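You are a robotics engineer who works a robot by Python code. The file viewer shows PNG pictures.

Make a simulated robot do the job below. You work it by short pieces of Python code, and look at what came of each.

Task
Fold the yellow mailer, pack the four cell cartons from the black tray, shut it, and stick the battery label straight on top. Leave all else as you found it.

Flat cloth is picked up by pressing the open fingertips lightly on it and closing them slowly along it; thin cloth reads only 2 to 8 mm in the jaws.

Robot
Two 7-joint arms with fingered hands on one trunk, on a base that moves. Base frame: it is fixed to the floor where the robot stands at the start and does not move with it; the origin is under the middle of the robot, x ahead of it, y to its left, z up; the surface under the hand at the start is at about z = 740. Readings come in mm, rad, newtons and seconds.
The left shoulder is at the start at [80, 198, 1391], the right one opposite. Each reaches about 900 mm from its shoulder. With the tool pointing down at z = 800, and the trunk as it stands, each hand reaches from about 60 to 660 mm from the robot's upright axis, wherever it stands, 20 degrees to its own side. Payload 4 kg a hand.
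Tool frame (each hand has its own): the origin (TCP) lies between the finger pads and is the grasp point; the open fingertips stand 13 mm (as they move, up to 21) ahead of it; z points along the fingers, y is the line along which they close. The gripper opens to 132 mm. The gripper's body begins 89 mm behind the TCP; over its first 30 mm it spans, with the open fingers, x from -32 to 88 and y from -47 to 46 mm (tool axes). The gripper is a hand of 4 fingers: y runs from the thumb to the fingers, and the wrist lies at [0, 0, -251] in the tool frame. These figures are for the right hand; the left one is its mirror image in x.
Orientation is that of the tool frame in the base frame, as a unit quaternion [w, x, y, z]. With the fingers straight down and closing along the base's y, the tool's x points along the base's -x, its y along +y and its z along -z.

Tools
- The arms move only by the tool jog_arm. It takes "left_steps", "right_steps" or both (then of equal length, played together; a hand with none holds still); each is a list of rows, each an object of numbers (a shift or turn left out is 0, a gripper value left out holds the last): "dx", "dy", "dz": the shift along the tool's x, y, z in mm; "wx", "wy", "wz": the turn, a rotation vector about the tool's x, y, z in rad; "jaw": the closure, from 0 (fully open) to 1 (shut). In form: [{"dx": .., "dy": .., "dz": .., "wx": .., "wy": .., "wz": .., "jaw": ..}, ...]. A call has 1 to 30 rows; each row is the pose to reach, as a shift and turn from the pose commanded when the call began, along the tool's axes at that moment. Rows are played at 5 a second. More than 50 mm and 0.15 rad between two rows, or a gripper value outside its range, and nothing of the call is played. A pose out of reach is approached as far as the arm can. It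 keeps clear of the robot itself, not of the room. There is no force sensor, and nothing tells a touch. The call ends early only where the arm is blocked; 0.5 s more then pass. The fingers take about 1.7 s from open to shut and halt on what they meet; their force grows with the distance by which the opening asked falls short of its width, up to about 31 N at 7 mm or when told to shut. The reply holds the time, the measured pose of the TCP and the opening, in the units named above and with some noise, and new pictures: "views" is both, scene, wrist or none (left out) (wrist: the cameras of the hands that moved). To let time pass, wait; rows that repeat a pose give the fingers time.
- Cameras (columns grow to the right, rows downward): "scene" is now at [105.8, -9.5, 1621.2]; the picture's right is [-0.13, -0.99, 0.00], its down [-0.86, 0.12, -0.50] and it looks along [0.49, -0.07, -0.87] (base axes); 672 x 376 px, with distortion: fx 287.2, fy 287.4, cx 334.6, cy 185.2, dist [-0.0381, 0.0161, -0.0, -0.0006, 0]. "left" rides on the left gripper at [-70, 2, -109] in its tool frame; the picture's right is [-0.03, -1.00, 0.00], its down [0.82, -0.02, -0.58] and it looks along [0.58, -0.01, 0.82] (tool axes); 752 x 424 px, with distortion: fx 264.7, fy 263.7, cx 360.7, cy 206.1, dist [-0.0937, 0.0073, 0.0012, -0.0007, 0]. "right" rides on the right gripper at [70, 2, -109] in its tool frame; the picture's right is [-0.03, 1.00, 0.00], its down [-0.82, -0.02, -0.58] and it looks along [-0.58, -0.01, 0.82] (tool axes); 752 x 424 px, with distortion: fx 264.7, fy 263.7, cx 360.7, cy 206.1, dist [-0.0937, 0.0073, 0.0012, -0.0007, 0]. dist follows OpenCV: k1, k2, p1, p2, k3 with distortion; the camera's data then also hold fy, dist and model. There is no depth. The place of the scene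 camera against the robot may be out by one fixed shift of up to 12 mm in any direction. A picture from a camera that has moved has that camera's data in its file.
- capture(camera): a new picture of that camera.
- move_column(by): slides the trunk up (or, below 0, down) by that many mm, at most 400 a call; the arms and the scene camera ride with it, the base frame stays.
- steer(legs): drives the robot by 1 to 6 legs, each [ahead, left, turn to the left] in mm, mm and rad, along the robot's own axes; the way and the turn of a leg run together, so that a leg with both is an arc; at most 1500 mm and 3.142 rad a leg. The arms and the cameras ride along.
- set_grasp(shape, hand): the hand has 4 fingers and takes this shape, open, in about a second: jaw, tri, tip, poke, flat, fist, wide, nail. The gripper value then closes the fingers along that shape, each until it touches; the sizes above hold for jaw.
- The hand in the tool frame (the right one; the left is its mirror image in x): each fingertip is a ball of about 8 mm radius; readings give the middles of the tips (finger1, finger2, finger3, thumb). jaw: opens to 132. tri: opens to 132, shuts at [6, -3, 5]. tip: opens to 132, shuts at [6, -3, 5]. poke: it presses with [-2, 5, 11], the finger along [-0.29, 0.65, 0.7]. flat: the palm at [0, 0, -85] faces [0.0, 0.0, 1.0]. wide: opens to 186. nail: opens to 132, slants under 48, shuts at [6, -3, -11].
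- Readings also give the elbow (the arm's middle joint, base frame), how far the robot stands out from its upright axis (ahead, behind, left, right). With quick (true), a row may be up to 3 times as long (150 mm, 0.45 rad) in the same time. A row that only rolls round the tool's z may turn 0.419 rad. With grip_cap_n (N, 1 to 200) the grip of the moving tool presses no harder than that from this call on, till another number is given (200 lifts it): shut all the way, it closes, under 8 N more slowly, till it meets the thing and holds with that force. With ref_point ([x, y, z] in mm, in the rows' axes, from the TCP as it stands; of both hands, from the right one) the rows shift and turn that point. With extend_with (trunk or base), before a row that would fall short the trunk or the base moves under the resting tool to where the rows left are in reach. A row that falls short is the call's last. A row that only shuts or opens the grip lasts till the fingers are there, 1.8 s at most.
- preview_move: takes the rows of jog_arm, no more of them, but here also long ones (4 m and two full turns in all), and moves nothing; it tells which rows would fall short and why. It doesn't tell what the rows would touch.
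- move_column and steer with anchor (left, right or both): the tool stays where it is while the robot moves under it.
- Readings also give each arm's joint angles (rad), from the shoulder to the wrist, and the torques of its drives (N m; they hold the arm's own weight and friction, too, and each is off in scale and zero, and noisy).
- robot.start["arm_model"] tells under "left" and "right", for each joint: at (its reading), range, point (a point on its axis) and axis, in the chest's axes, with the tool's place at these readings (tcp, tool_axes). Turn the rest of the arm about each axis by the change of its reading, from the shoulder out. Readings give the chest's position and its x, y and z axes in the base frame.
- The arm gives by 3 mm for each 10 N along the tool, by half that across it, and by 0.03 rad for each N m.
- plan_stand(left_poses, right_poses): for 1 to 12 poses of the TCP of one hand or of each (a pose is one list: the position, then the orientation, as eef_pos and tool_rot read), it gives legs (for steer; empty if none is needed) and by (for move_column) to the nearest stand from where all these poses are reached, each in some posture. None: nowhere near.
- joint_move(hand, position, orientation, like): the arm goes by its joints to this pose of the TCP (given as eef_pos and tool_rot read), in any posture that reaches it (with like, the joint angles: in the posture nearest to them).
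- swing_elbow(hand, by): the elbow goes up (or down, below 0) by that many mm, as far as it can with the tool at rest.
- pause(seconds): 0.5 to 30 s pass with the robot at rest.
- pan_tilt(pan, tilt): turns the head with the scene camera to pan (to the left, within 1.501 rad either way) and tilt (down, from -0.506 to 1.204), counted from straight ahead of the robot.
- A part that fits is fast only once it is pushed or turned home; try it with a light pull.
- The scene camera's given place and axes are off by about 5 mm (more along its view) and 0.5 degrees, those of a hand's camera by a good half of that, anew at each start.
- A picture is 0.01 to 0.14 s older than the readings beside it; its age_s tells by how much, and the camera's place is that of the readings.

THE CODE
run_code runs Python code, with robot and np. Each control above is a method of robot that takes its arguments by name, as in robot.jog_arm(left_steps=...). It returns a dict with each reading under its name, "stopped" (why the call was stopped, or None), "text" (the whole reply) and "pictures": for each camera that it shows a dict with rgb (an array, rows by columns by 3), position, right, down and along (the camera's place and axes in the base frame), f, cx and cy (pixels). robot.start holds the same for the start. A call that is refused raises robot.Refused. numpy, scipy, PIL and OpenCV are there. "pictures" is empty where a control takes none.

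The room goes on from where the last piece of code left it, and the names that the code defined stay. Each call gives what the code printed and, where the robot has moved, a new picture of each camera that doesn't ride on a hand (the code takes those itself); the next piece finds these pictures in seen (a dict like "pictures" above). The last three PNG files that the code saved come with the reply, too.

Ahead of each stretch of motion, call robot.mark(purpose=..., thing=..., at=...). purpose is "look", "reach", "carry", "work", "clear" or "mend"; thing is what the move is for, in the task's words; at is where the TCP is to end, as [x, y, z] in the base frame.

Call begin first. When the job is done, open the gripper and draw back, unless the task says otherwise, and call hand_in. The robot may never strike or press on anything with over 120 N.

Request:
begin()

```text
The code runs in /workdir/runs/start0.
time_s: 0.0
left_eef_pos: [452.0, 341.1, 912.1]
left_tool_rot: [-0.001, 0.0, 1.0, 0.0]
left_gripper_width: 131.9
left_shape: jaw
left_fingertips: [[-17.8, 74.4, 4.6], [17.9, 73.9, 5.8], [17.2, -74.5, 5.6], [-18.2, -73.8, 4.8]]
left_joint angles: [0.368, -0.112, 0.635, 1.386, 0.953, -2.459, 2.155]
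left_joint torques: [-0.54, 9.69, 11.34, 7.37, 0.18, 0.11, -0.02]
left_elbow: [171.5, 233.2, 1094.0]
right_eef_pos: [339.9, -307.9, 975.3]
right_tool_rot: [0.0, 0.0, 1.0, 0.0]
right_gripper_width: 131.8
right_shape: jaw
right_fingertips: [[18.5, 74.5, 5.0], [-19.2, 73.9, 5.0], [-17.5, -74.1, 5.2], [17.0, -73.8, 5.4]]
right_joint angles: [0.403, -0.726, 1.152, 1.593, 1.974, 2.723, 0.0]
right_joint torques: [1.08, 2.21, 7.28, 8.06, 0.18, -0.01, 0.02]
right_elbow: [73.6, -195.0, 1127.5]
trunk travel left (down, up): [-800.0, 40.0]
robot x, y, heading: [-2.0, 2.1, 0.003]
stands out: [546.0, 275.0, 424.0, 390.0]
chest position: [2.7, 0.7, 1389.4]
chest axes: [[1.0, 0.0, -0.0014], [0.0, 1.0, -0.0002], [0.0014, 0.0002, 1.0]]
head pan, tilt: [-0.133, 1.049]
at 0 s; pictures: scene
```

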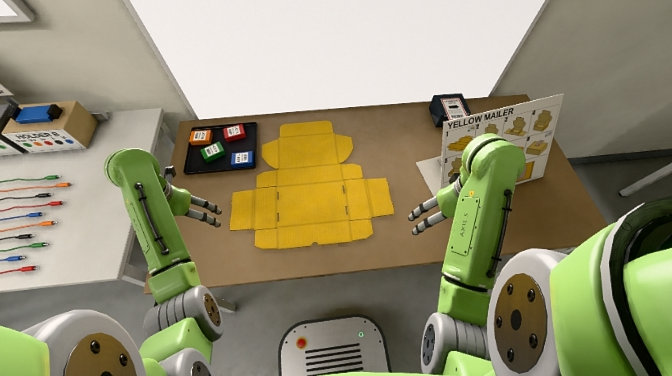

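```python
from PIL import Image
import cv2, json
print(robot.start.keys())
for k,v in robot.start.items():
    if k not in ('pictures',): print(k, v)
def save(p,name,scale=1,crop=None):
    im=Image.fromarray(p['rgb'])
    if crop: im=im.crop(crop)
    if scale!=1: im=im.resize((int(im.width*scale),int(im.height*scale)),Image.BICUBIC)
    im.save(name)
r=robot.capture(camera='scene'); ps=r['pictures']['scene']; print({k:v for k,v in ps.items() if k!='rgb'})
save(ps,'s.png',4,(160,80,600,270))
r=robot.capture(camera='left'); pl=r['pictures']['left']; save(pl,'l.png',2)
r=robot.capture(camera='right'); pr=r['pictures']['right']; save(pr,'r.png',2)
print([m for m in dir(robot) if not m.startswith('_')])
```

```text
dict_keys(['stopped', 'text', 'time_s', 'left_eef_pos', 'left_tool_rot', 'left_gripper_width', 'left_shape', 'left_fingertips', 'left_joint angles', 'left_joint torques', 'left_elbow', 'right_eef_pos', 'right_tool_rot', 'right_gripper_width', 'right_shape', 'right_fingertips', 'right_joint angles', 'right_joint torques', 'right_elbow', 'trunk travel left (down, up)', 'robot x, y, heading', 'stands out', 'chest position', 'chest axes', 'head pan, tilt', 'pictures', 'arm_model'])
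stopped None
text time_s: 0.0
left_eef_pos: [452.0, 341.1, 912.1]
left_tool_rot: [-0.001, 0.0, 1.0, 0.0]
left_gripper_width: 131.9
left_shape: jaw
left_fingertips: [[-17.8, 74.4, 4.6], [17.9, 73.9, 5.8], [17.2, -74.5, 5.6], [-18.2, -73.8, 4.8]]
left_joint angles: [0.368, -0.112, 0.635, 1.386, 0.953, -2.459, 2.155]
left_joint torques: [-0.54, 9.69, 11.34, 7.37, 0.18, 0.11, -0.02]
left_elbow: [171.5, 233.2, 1094.0]
right_eef_pos: [339.9, -307.9, 975.3]
right_tool_rot: [0.0, 0.0, 1.0, 0.0]
right_gripper_width: 131.8
right_shape: jaw
right_fingertips: [[18.5, 74.5, 5.0], [-19.2, 73.9, 5.0], [-17.5, -74.1, 5.2], [17.0, -73.8, 5.4]]
right_joint angles: [0.403, -0.726, 1.152, 1.593, 1.974, 2.723, 0.0]
right_joint torques: [1.08, 2.21, 7.28, 8.06, 0.18, -0.01, 0.02]
right_elbow: [73.6, -195.0, 1127.5]
trunk travel left (down, up): [-800.0, 40.0]
robot x, y, heading: [-2.0, 2.1, 0.003]
stands out: [546.0, 275.0, 424.0, 390.0]
chest position: [2.7, 0.7, 1389.4]
chest axes: [[1.0, 0.0, -0.0014], [0.0, 1.0, -0.0002], [0.0014, 0.0002, 1.0]]
head pan, tilt: [-0.133, 1.049]
time_s 0.0
left_eef_pos [452.0, 341.1, 912.1]
left_tool_rot [-0.001, 0.0, 1.0, 0.0]
left_gripper_width 131.9
left_shape jaw
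left_fingertips [[-17.8, 74.4, 4.6], [17.9, 73.9, 5.8], [17.2, -74.5, 5.6], [-18.2, -73.8, 4.8]]
left_joint angles [0.368, -0.112, 0.635, 1.386, 0.953, -2.459, 2.155]
left_joint torques [-0.54, 9.69, 11.34, 7.37, 0.18, 0.11, -0.02]
left_elbow [171.5, 233.2, 1094.0]
right_eef_pos [339.9, -307.9, 975.3]
right_tool_rot [0.0, 0.0, 1.0, 0.0]
right_gripper_width 131.8
right_shape jaw
right_fingertips [[18.5, 74.5, 5.0], [-19.2, 73.9, 5.0], [-17.5, -74.1, 5.2], [17.0, -73.8, 5.4]]
right_joint angles [0.403, -0.726, 1.152, 1.593, 1.974, 2.723, 0.0]
right_joint torques [1.08, 2.21, 7.28, 8.06, 0.18, -0.01, 0.02]
right_elbow [73.6, -195.0, 1127.5]
trunk travel left (down, up) [-800.0, 40.0]
robot x, y, heading [-2.0, 2.1, 0.003]
stands out [546.0, 275.0, 424.0, 390.0]
chest position [2.7, 0.7, 1389.4]
chest axes [[1.0, 0.0, -0.0014], [0.0, 1.0, -0.0002], [0.0014, 0.0002, 1.0]]
head pan, tilt [-0.133, 1.049]
arm_model {'left': {'at': [0.36809, -0.1124, 0.63547, 1.38649, 0.95347, -2.45934, 2.15601], 'range': [[-1.8675, 1.8675], [-1.15192, 2.16421], [-0.45379, 1.65806], [0.03491, 2.56563], [-2.86234, 2.86234], [-2.86234, 2.86234], [-3.00197, 3.00197]], 'point': [[78.0, 197.3, 100.3], [78.1, 197.3, 0.3], [60.7, 190.5, -166.6], [168.3, 232.0, -294.0], [265.4, 269.4, -295.4], [447.9, 339.8, -226.2], [448.0, 339.9, -296.2]], 'axis': [[-0.0014, -0.0002, 1.0], [0.3599, -0.933, 0.0003], [0.3599, -0.933, 0.0003], [0.3599, -0.933, 0.0003], [-0.8795, -0.3394, -0.3335], [-0.4793, -0.7219, 0.4991], [-0.0018, -0.0004, 1.0]], 'slides': [False, False, False, False, False, False, False], 'tcp': [448.3, 339.9, -477.5], 'tool_axes': [[-1.0, 0.0002, -0.0018], [0.0002, 1.0, 0.0004], [0.0018, 0.0004, -1.0]]}, 'right': {'at': [0.4023, -0.72518, 1.15262, 1.59366, 1.97379, 2.72184, 0.00052], 'range': [[-1.8675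, 1.8675], [-1.15192, 2.16421], [-0.45379, 1.65806], [0.03491, 2.56563], [-2.86234, 2.86234], [-2.86234, 2.86234], [-3.00197, 3.00197]], 'point': [[78.0, -197.8, 100.3], [78.1, -197.8, 0.2], [-24.2, -154.1, -125.6], [70.2, -194.2, -263.4], [165.5, -234.8, -253.2], [337.3, -307.9, -162.7], [337.4, -307.9, -232.7]], 'axis': [[0.0014, 0.0002, -1.0], [-0.3916, -0.9201, -0.0007], [-0.3916, -0.9201, -0.0007], [-0.3916, -0.9201, -0.0007], [0.8278, -0.3526, 0.4364], [0.867, 0.0004, -0.4983], [0.0022, 0.0001, -1.0]], 'slides': [False, False, False, False, False, False, False], 'tcp': [337.8, -307.9, -414.0], 'tool_axes': [[-1.0, 0.0001, -0.0022], [0.0001, 1.0, 0.0001], [0.0022, 0.0001, -1.0]]}}
{'position': array([ 105.8,   -9.5, 1621.2]), 'right': array([-1.329e-01, -9.911e-01,  4.000e-04]), 'down': array([-0.8601,  0.1151, -0.4969]), 'along': array([ 0.4925, -0.0663, -0.8678]), 'f': 287.2, 'cx': 334.6, 'cy': 185.2, 'fy': 287.4, 'dist': array([-0.0381,  0.0161, -0.    , -0.0006,  0.    ]), 'model': 'radial', 'age_s': 0.027}
['Refused', 'start']
at 0 s; pictures: s.png, l.png, r.png
```

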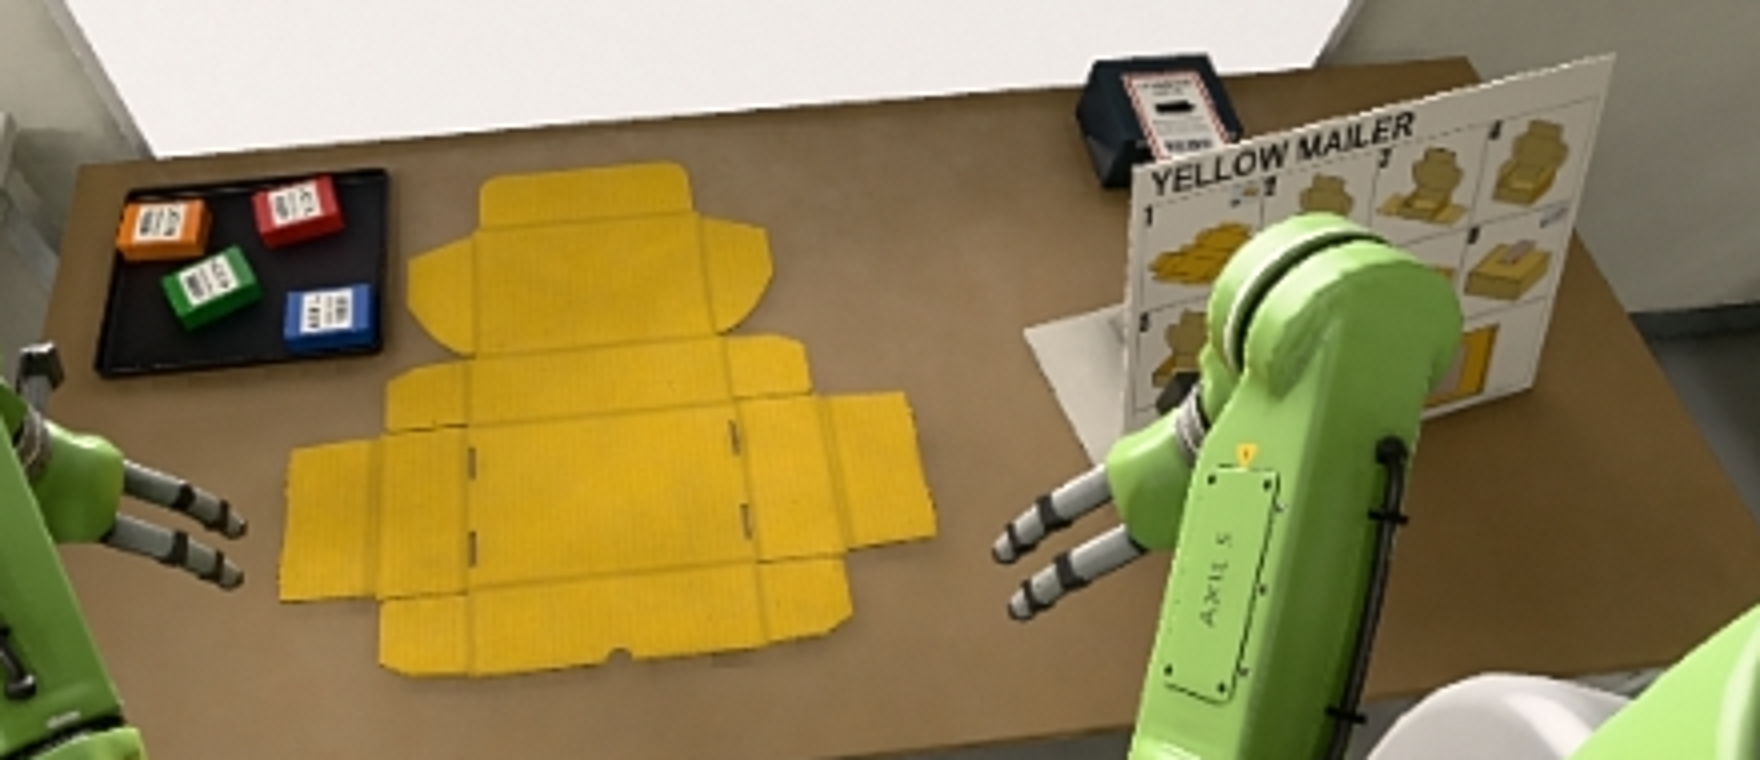

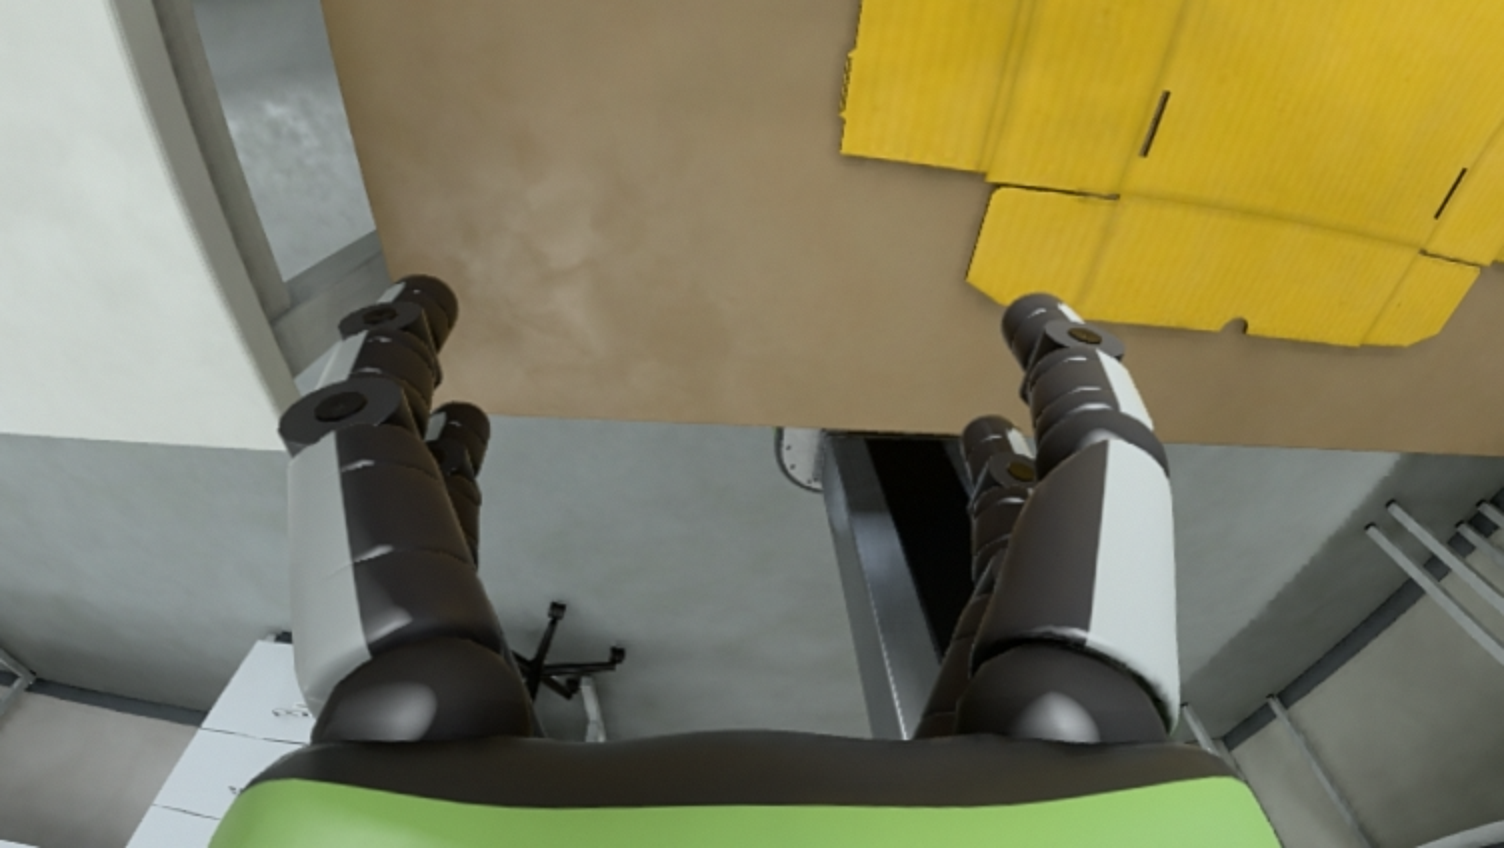

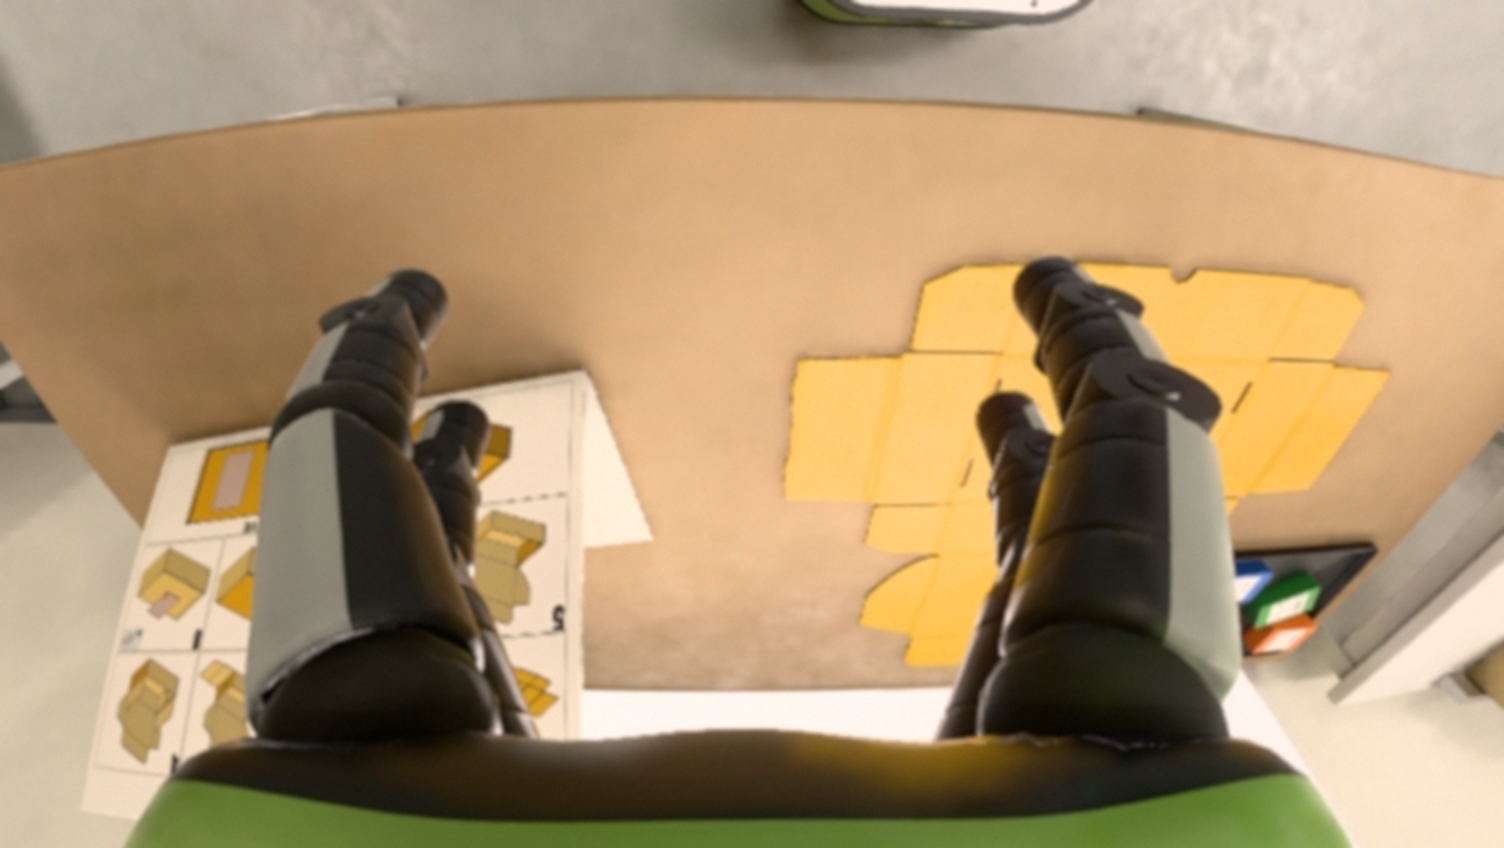

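```python
from scipy.spatial.transform import Rotation as Rot
from PIL import ImageDraw
np.set_printoptions(precision=3,suppress=True,linewidth=160)
def camK(p):
    return np.array([[p['f'],0,p['cx']],[0,p.get('fy',p['f']),p['cy']],[0,0,1.]]), np.array(p['dist'],float)
def camR(p):
    return np.array([p['right'],p['down'],p['along']],float)
def ray(p,u,v):
    K,d=camK(p)
    xy=cv2.undistortPointsIter(np.array([[[u,v]]],float),K,d,None,None,(cv2.TERM_CRITERIA_COUNT|cv2.TERM_CRITERIA_EPS,100,1e-9))[0,0]
    r=camR(p).T@np.array([xy[0],xy[1],1.]); return r/np.linalg.norm(r)
def onz(p,u,v,z=740):
    r=ray(p,u,v); o=np.array(p['position']); return o+r*(z-o[2])/r[2]
def proj(p,P):
    P=np.atleast_2d(np.array(P,float)); K,d=camK(p)
    c=(P-np.array(p['position']))@camR(p).T
    x=c[:,0]/c[:,2]; y=c[:,1]/c[:,2]; r2=x*x+y*y
    k=1+d[0]*r2+d[1]*r2*r2+d[4]*r2**3
    xd=x*k+2*d[2]*x*y+d[3]*(r2+2*x*x); yd=y*k+d[2]*(r2+2*y*y)+2*d[3]*x*y
    uv=np.stack([K[0,0]*xd+K[0,2],K[1,1]*yd+K[1,2]],1)
    uv[(c[:,2]<=0)|(r2>4.5)]=-1e4
    return uv
def tri(obs):
    A=np.zeros((3,3));b=np.zeros(3)
    for p,u,v in obs:
        r=ray(p,u,v);M=np.eye(3)-np.outer(r,r);A+=M;b+=M@np.array(p['position'])
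    X=np.linalg.solve(A,b)
    return X,[float(np.linalg.norm(np.cross(X-np.array(p['position']),ray(p,u,v)))) for p,u,v in obs]
def top(p,name,x0=330,x1=880,y0=-260,y1=460,z=742,s=2,grid=50,img=None):
    H=int((x1-x0)*s);W=int((y1-y0)*s)
    X,Y=np.meshgrid(x1-np.arange(H)/s,y1-np.arange(W)/s,indexing='ij')
    uv=proj(p,np.stack([X.ravel(),Y.ravel(),np.full(X.size,z)],1)).astype(np.float32)
    im=cv2.remap(p['rgb'] if img is None else img,uv[:,0].reshape(H,W),uv[:,1].reshape(H,W),cv2.INTER_CUBIC)
    I=Image.fromarray(im);D=ImageDraw.Draw(I)
    if grid:
      for x in range(int(np.ceil(x0/grid))*grid,int(x1)+1,grid):
        D.text((2,(x1-x)*s),str(x),fill=(0,255,255))
        for y in range(int(np.ceil(y0/grid))*grid,int(y1)+1,grid):
            a,b=(y1-y)*s,(x1-x)*s; D.line([(a-4,b),(a+4,b)],fill=(0,90,255));D.line([(a,b-4),(a,b+4)],fill=(0,90,255))
      for y in range(int(np.ceil(y0/grid))*grid,int(y1)+1,grid): D.text(((y1-y)*s+2,2),str(y),fill=(0,255,255))
    if name: I.save(name)
    return im
def avg(cam,n=6):
    ps=[robot.capture(camera=cam)['pictures'][cam] for i in range(n)]
    p=dict(ps[-1]); p['rgb']=np.mean([q['rgb'].astype(float) for q in ps],0).round().astype(np.uint8)
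    for k in ('position','right','down','along'): p[k]=np.mean([q[k] for q in ps],0)
    return p
S0=avg('scene');L0=avg('left');R0=avg('right')
top(S0,'s.png',x0=300,x1=950,y0=-500,y1=460,s=1.7);top(L0,'l.png');top(R0,'r.png')
```

```text
at 0 s; pictures: s.png, l.png, r.png
```

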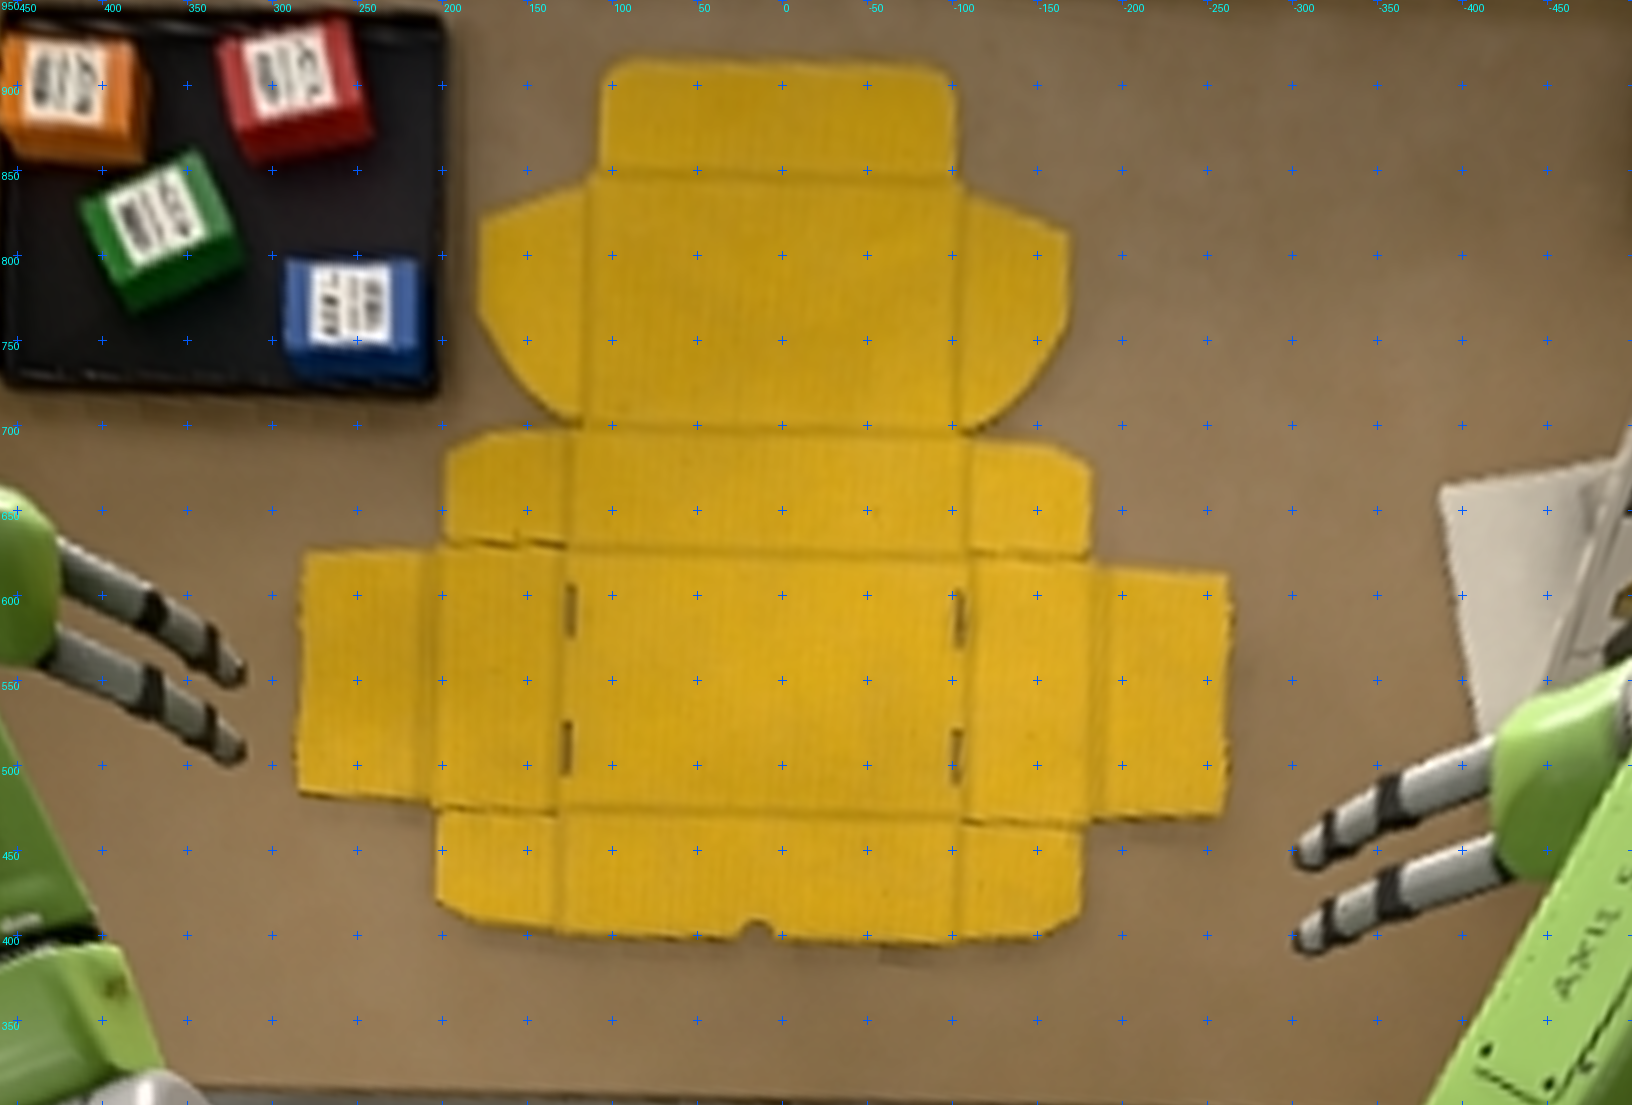

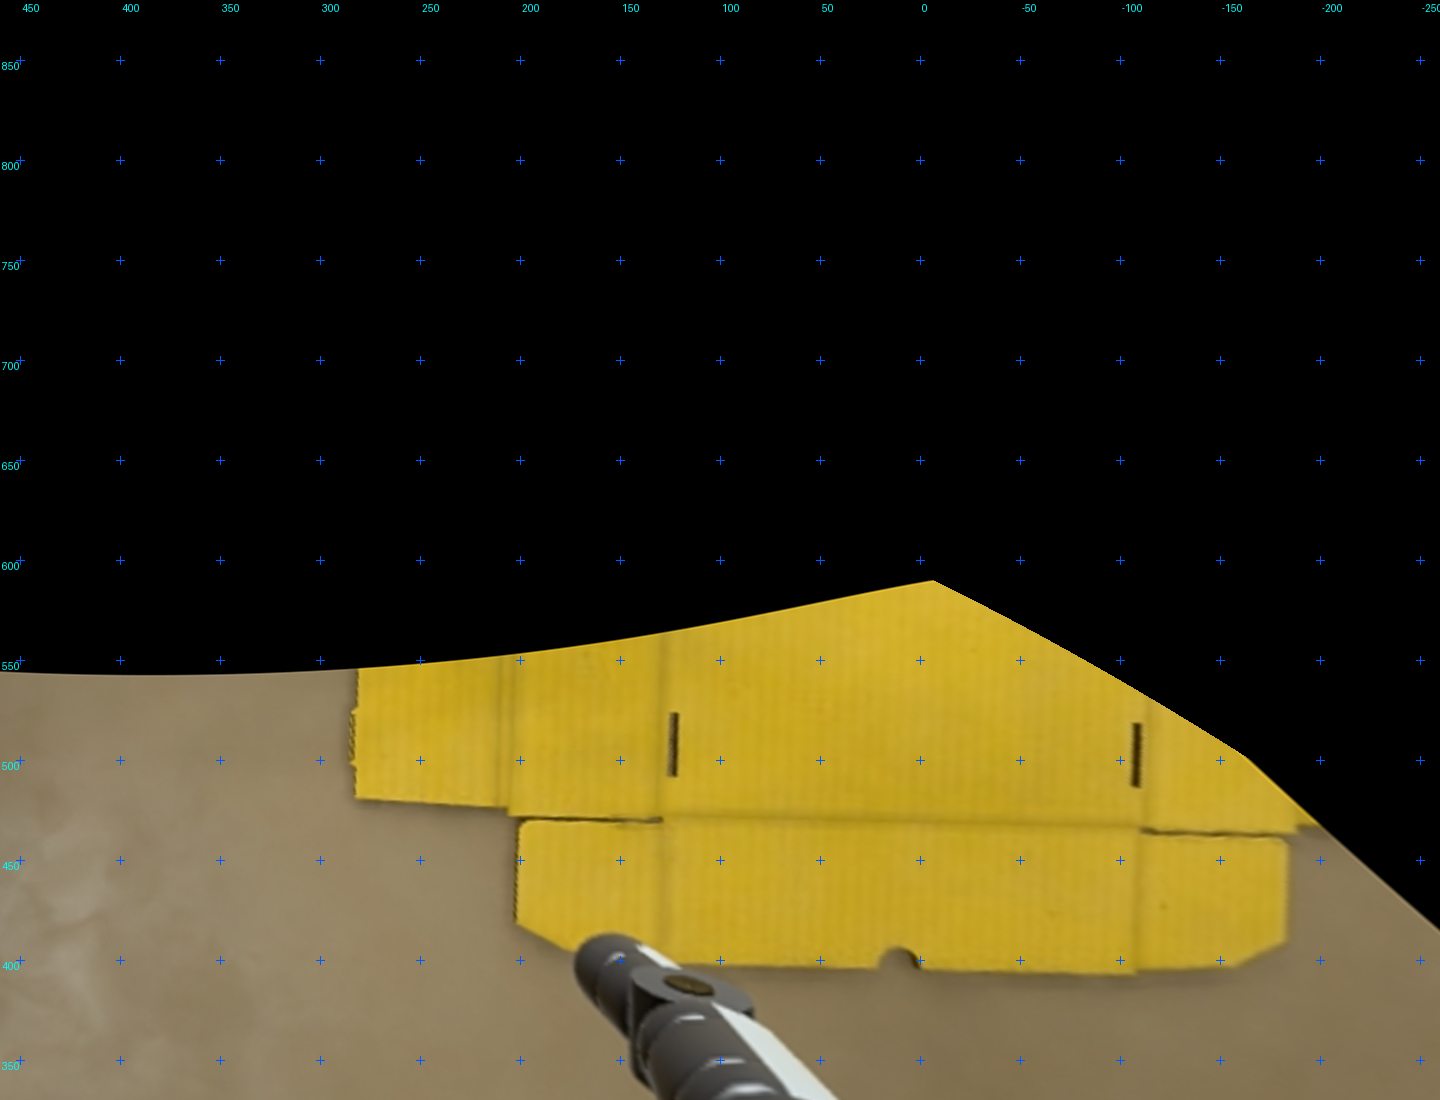

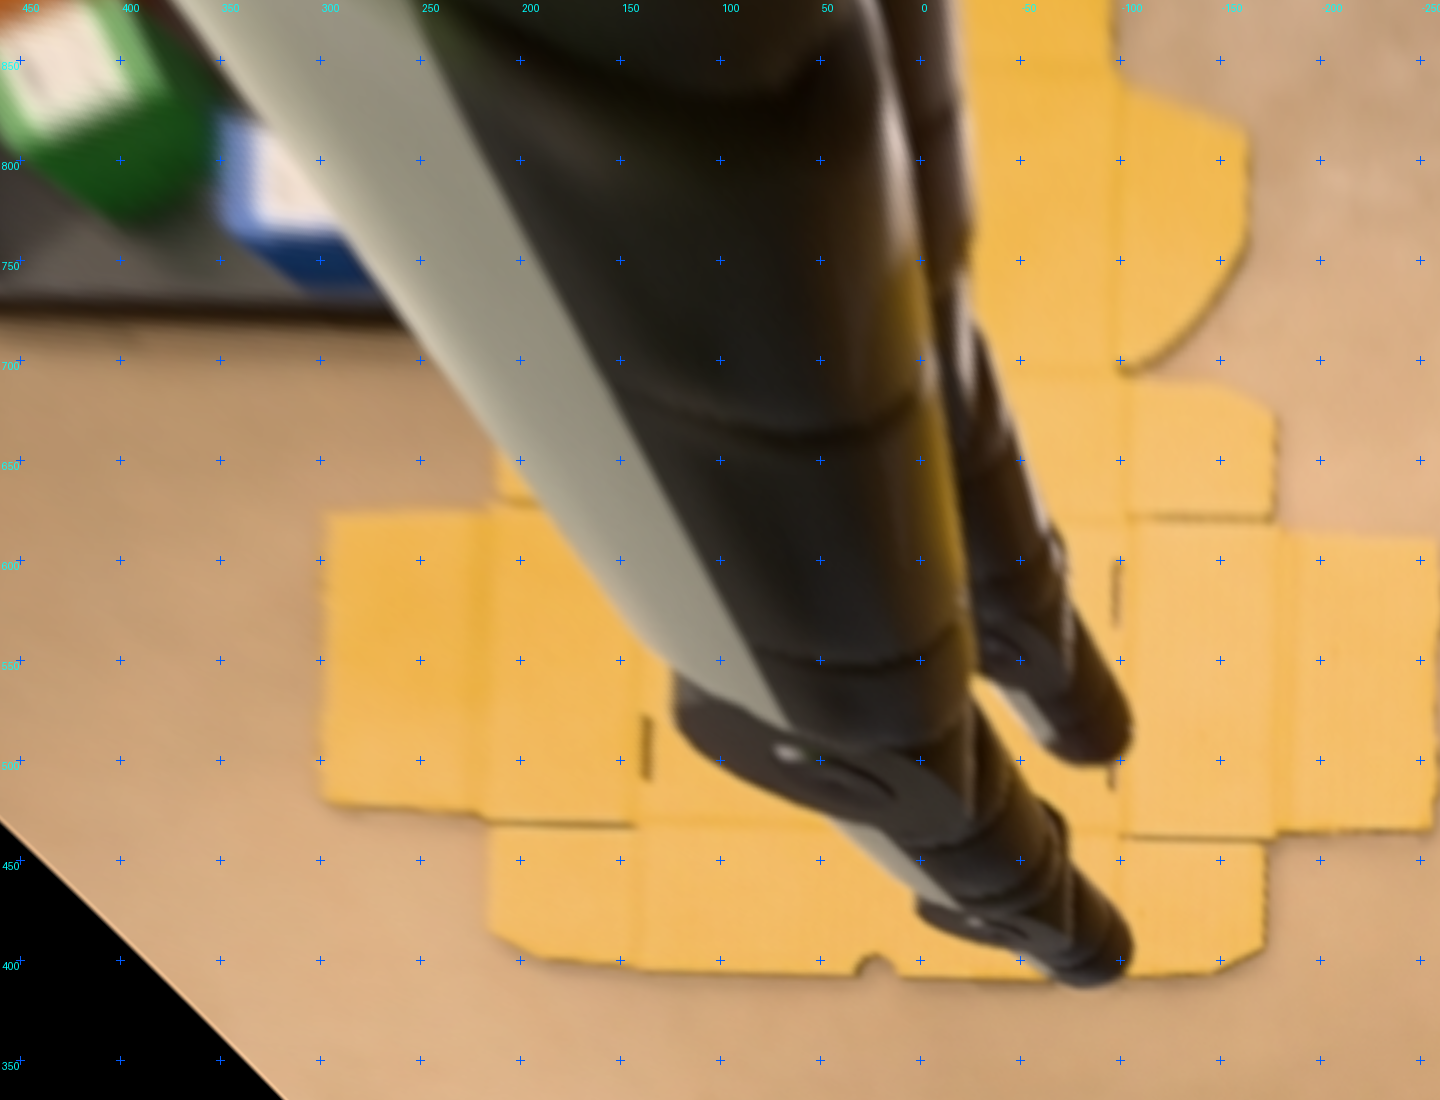

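```python
save(S0,'s.png',8,(420,85,580,205))
im=Image.fromarray(R0['rgb']).crop((30,170,340,424)).rotate(180).resize((1550,1270),Image.BICUBIC); im.save('r.png')
save(L0,'l.png',5,(400,0,752,190))
```

```text
at 0 s; pictures: s.png, r.png, l.png
```

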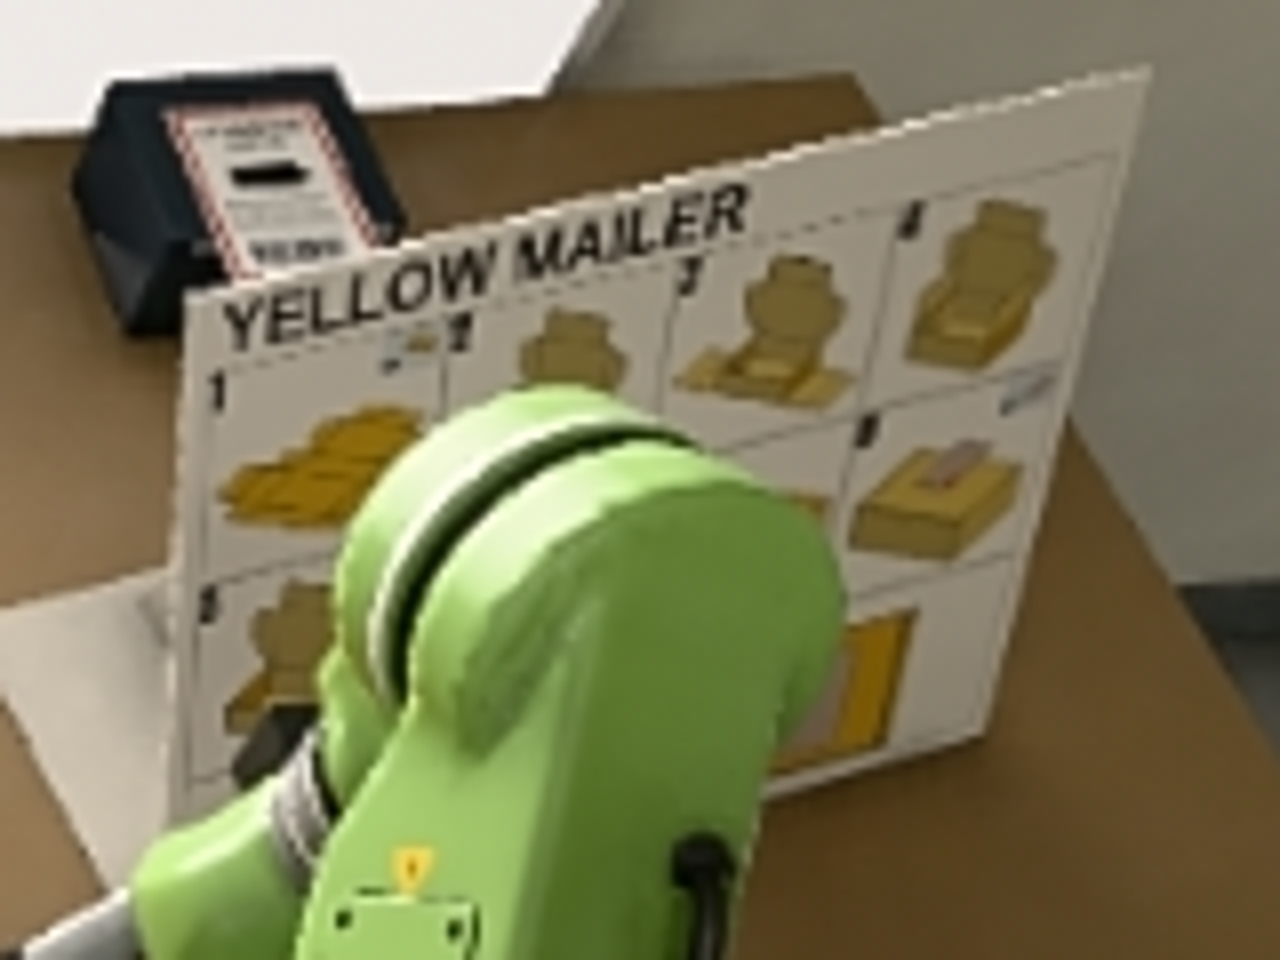

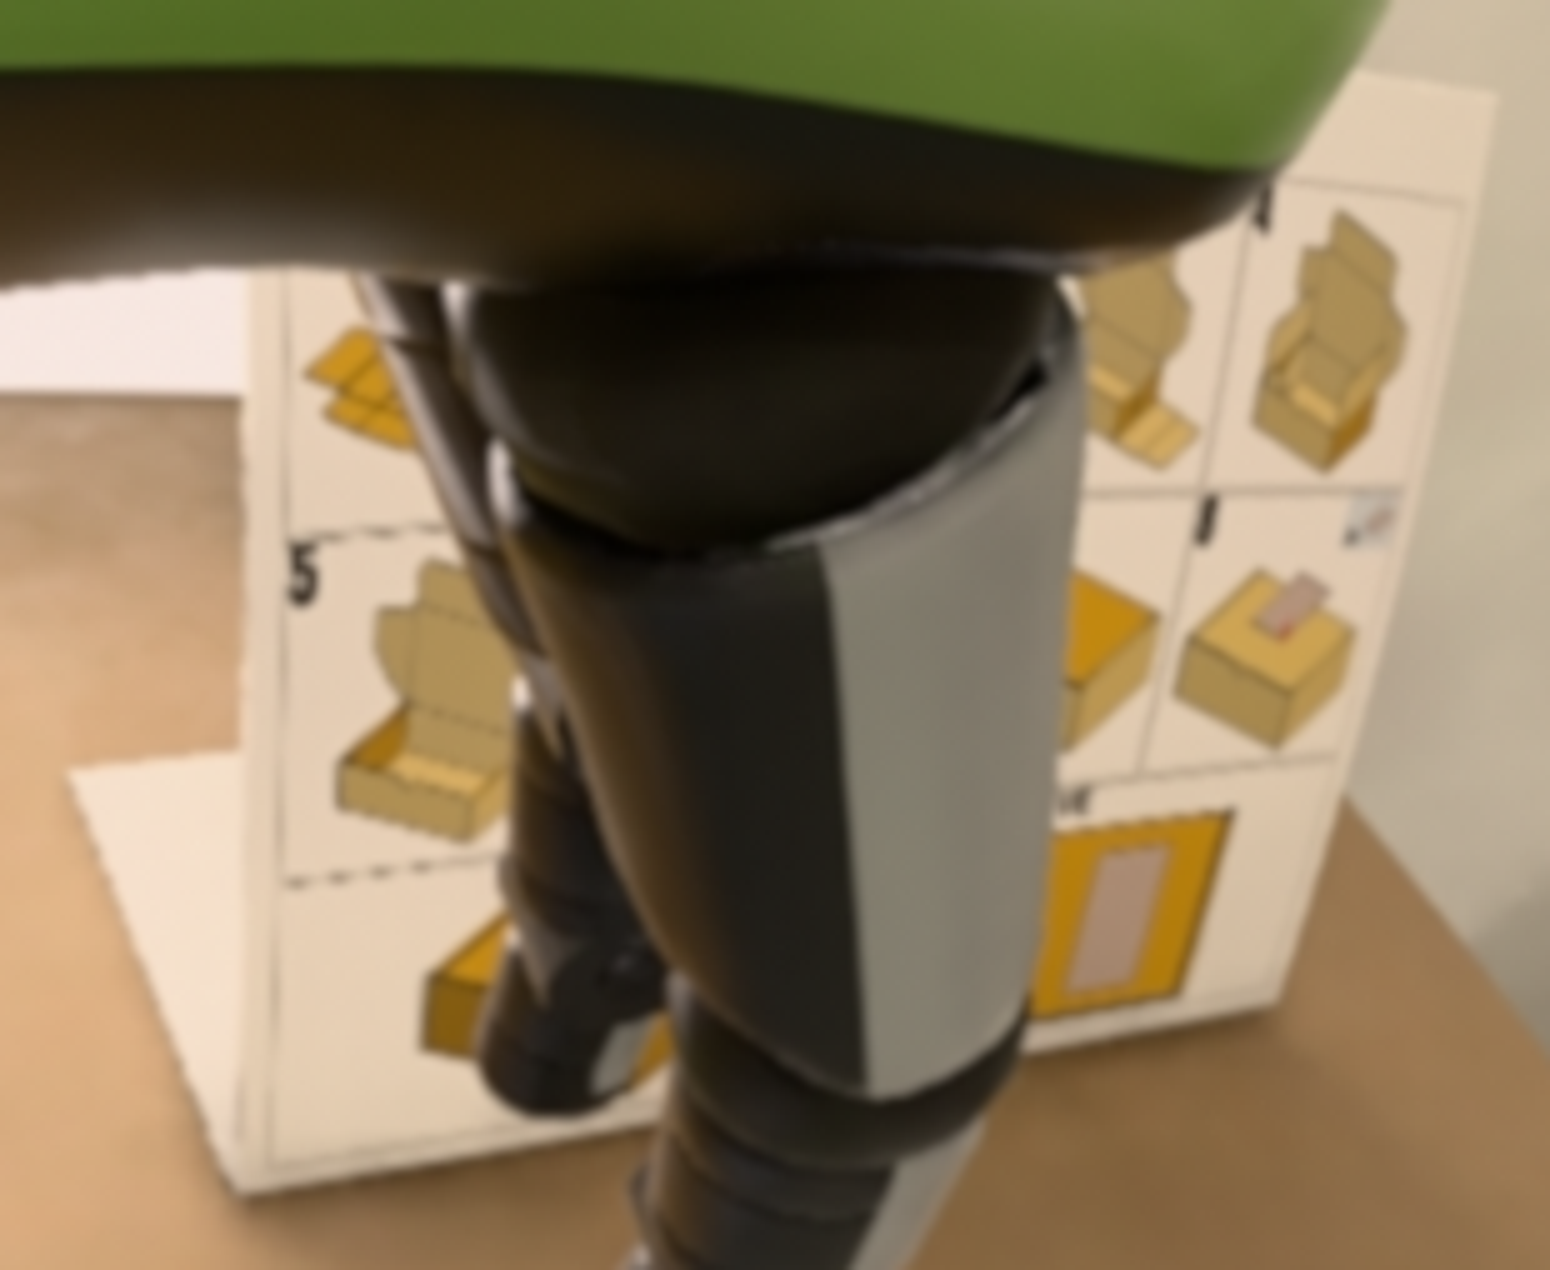

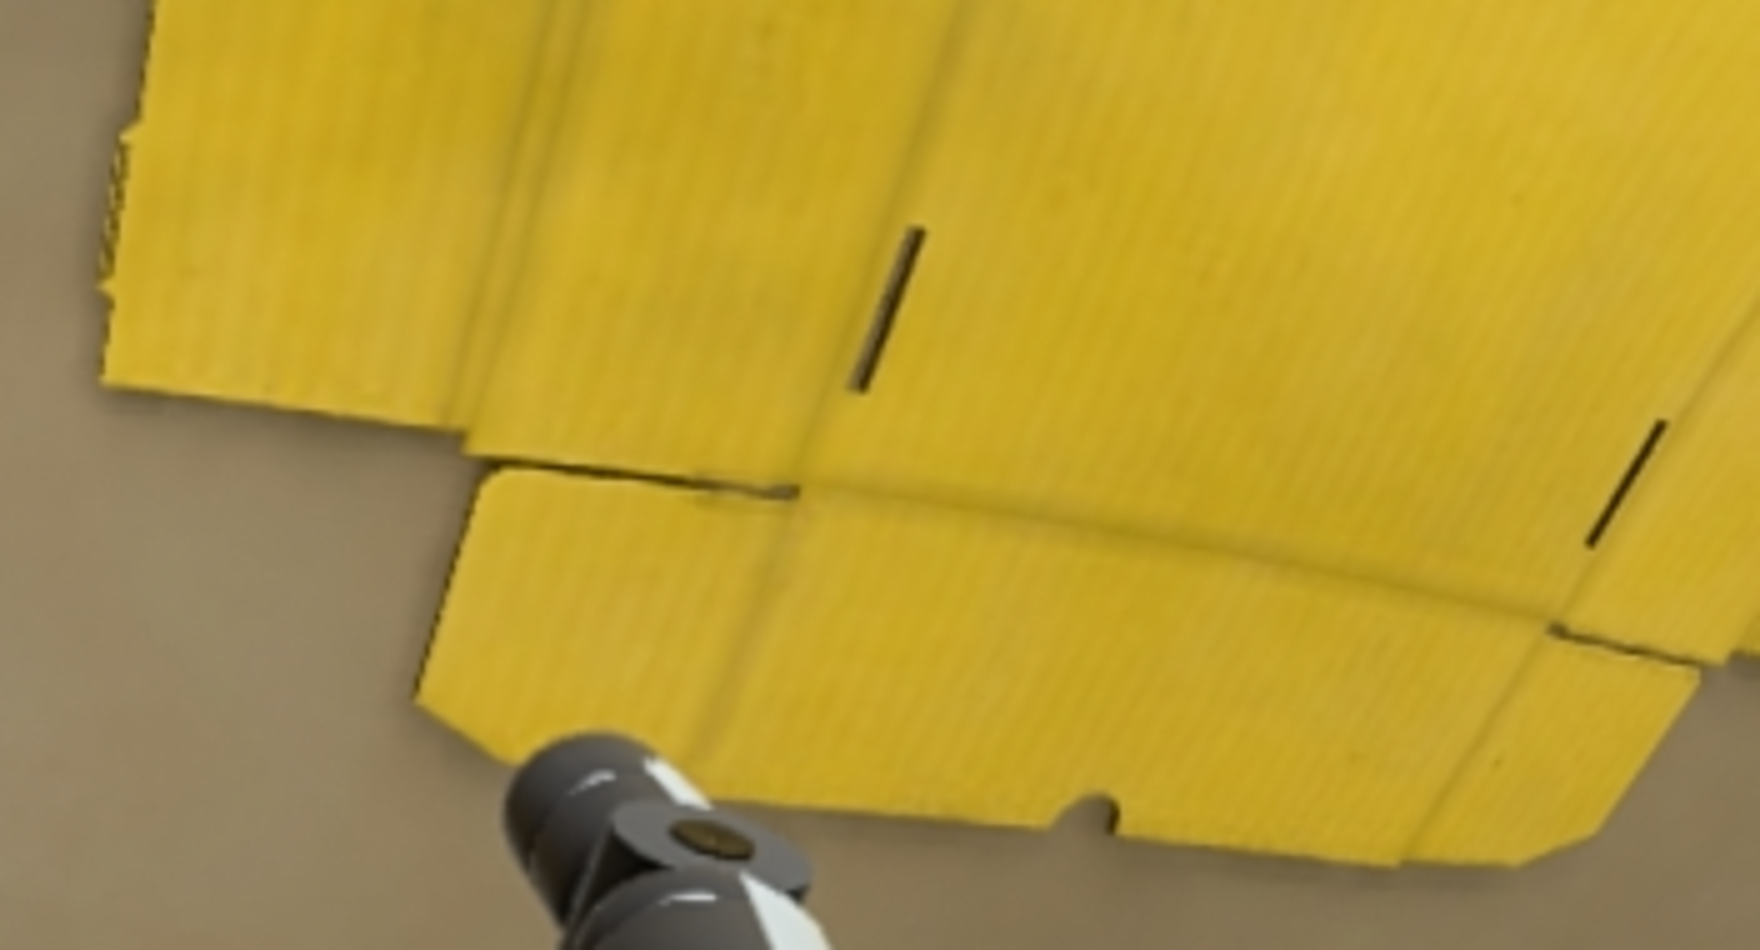

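```python
def tiles(ps,pts,name,r=16,s=6,z=747):
    rows=[]
    for p in ps:
        row=[]
        for (x,y) in pts:
            im=top(p,None,x-r,x+r,y-r,y+r,z,s,grid=0).copy()
            n=im.shape[0]
            for k in range(-r//5*5+5,r,5):
                for j in range(-r//5*5+5,r,5):
                    cv2.circle(im,(int((r-j)*s),int((r-k)*s)),1 if (k or j) else 2,(0,80,255) if (k or j) else (255,0,0),-1)
            im[:, :1]=255; im[:1]=255
            row.append(im)
        rows.append(np.hstack(row))
    Image.fromarray(np.vstack(rows)).save(name)
pts=[(481,283),(472,206),(470,130),(492,128),(523,127),(418,202),(397,14),(393,-103)]
tiles([S0,L0,R0],pts,'s.png')
pts2=[(409,-176),(465,-105),(487,-102),(518,-102),(464,-182),(468,-257),(612,-260),(625,282)]
tiles([S0,L0,R0],pts2,'l.png')
for p in (S0,L0,R0): print(p['position'])
```

```text
[ 105.8   -9.5 1621.2]
[ 520.9  341.6 1020.1]
[ 269.6 -307.4 1085.7]
at 0 s; pictures: s.png, l.png
```

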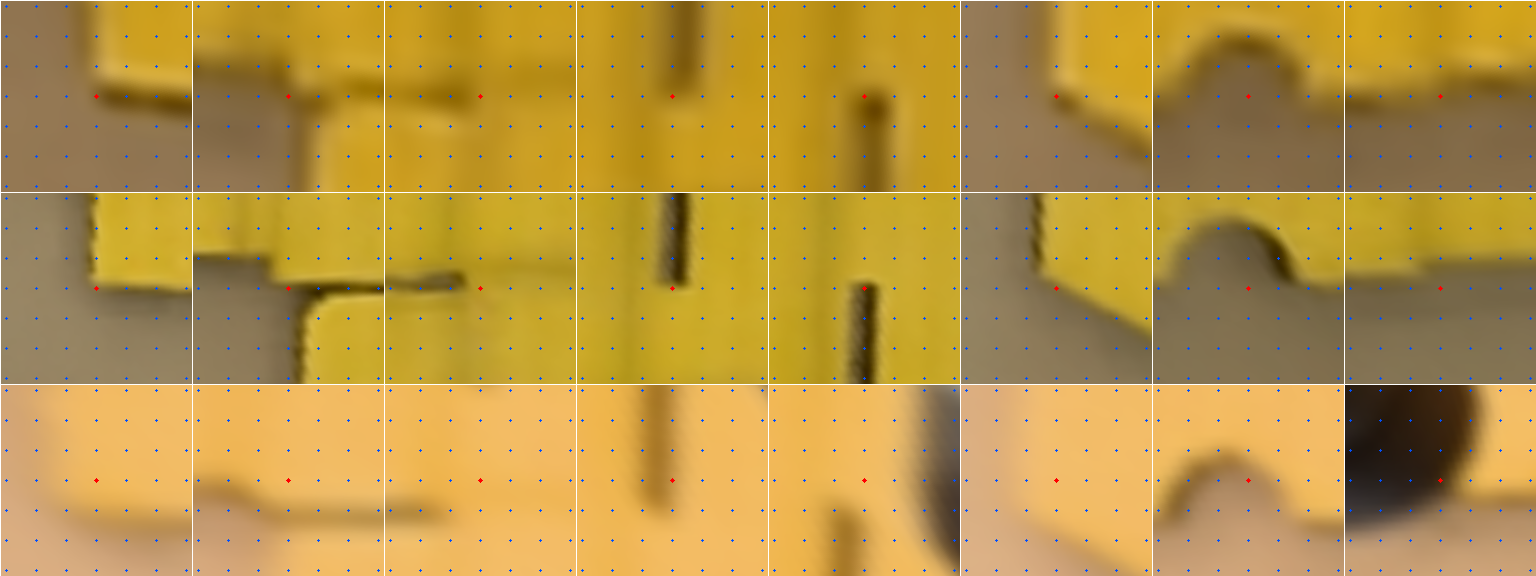

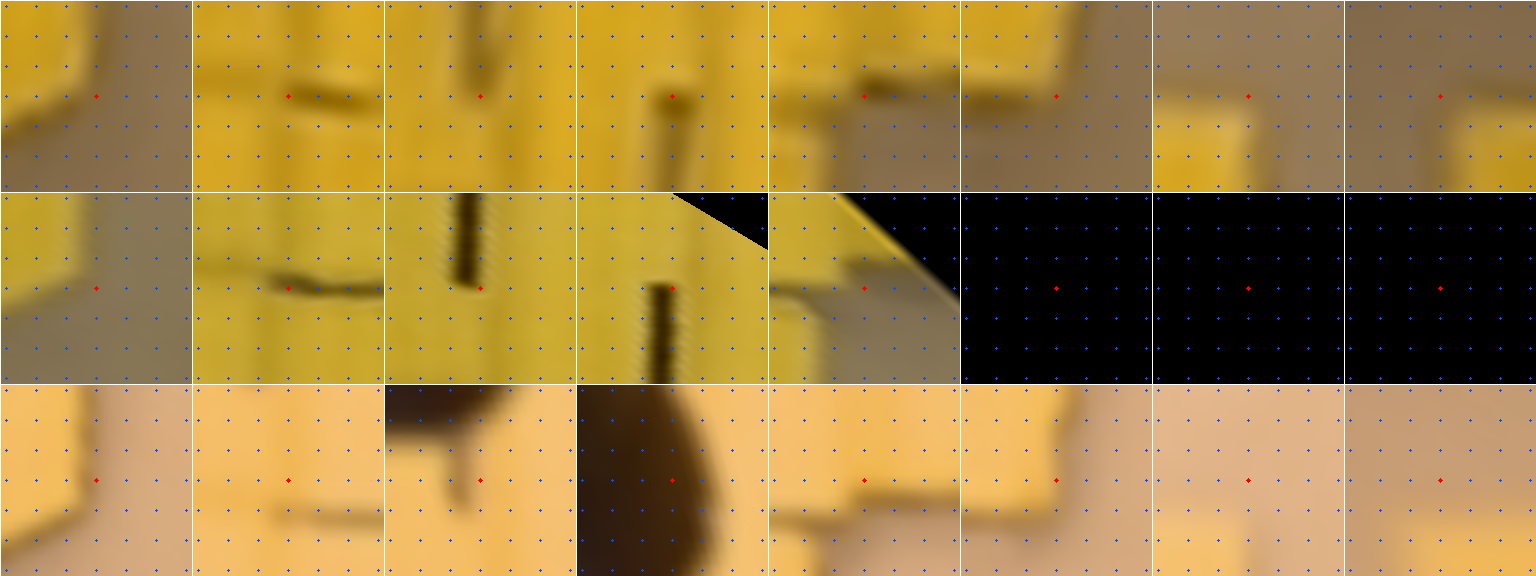

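```python
a=Image.fromarray(L0['rgb']).crop((130,120,290,300)).resize((800,900),Image.BICUBIC)
b=Image.fromarray(L0['rgb']).crop((460,120,620,300)).resize((800,900),Image.BICUBIC)
I=Image.new('RGB',(1600,900));I.paste(a,(0,0));I.paste(b,(800,0));I.save('l.png')
a=Image.fromarray(S0['rgb']).crop((130,150,240,250)).resize((770,700),Image.BICUBIC)
b=Image.fromarray(S0['rgb']).crop((395,150,505,250)).resize((770,700),Image.BICUBIC)
I=Image.new('RGB',(1540,700));I.paste(a,(0,0));I.paste(b,(770,0));I.save('s.png')
```

```text
at 0 s; pictures: l.png, s.png
```

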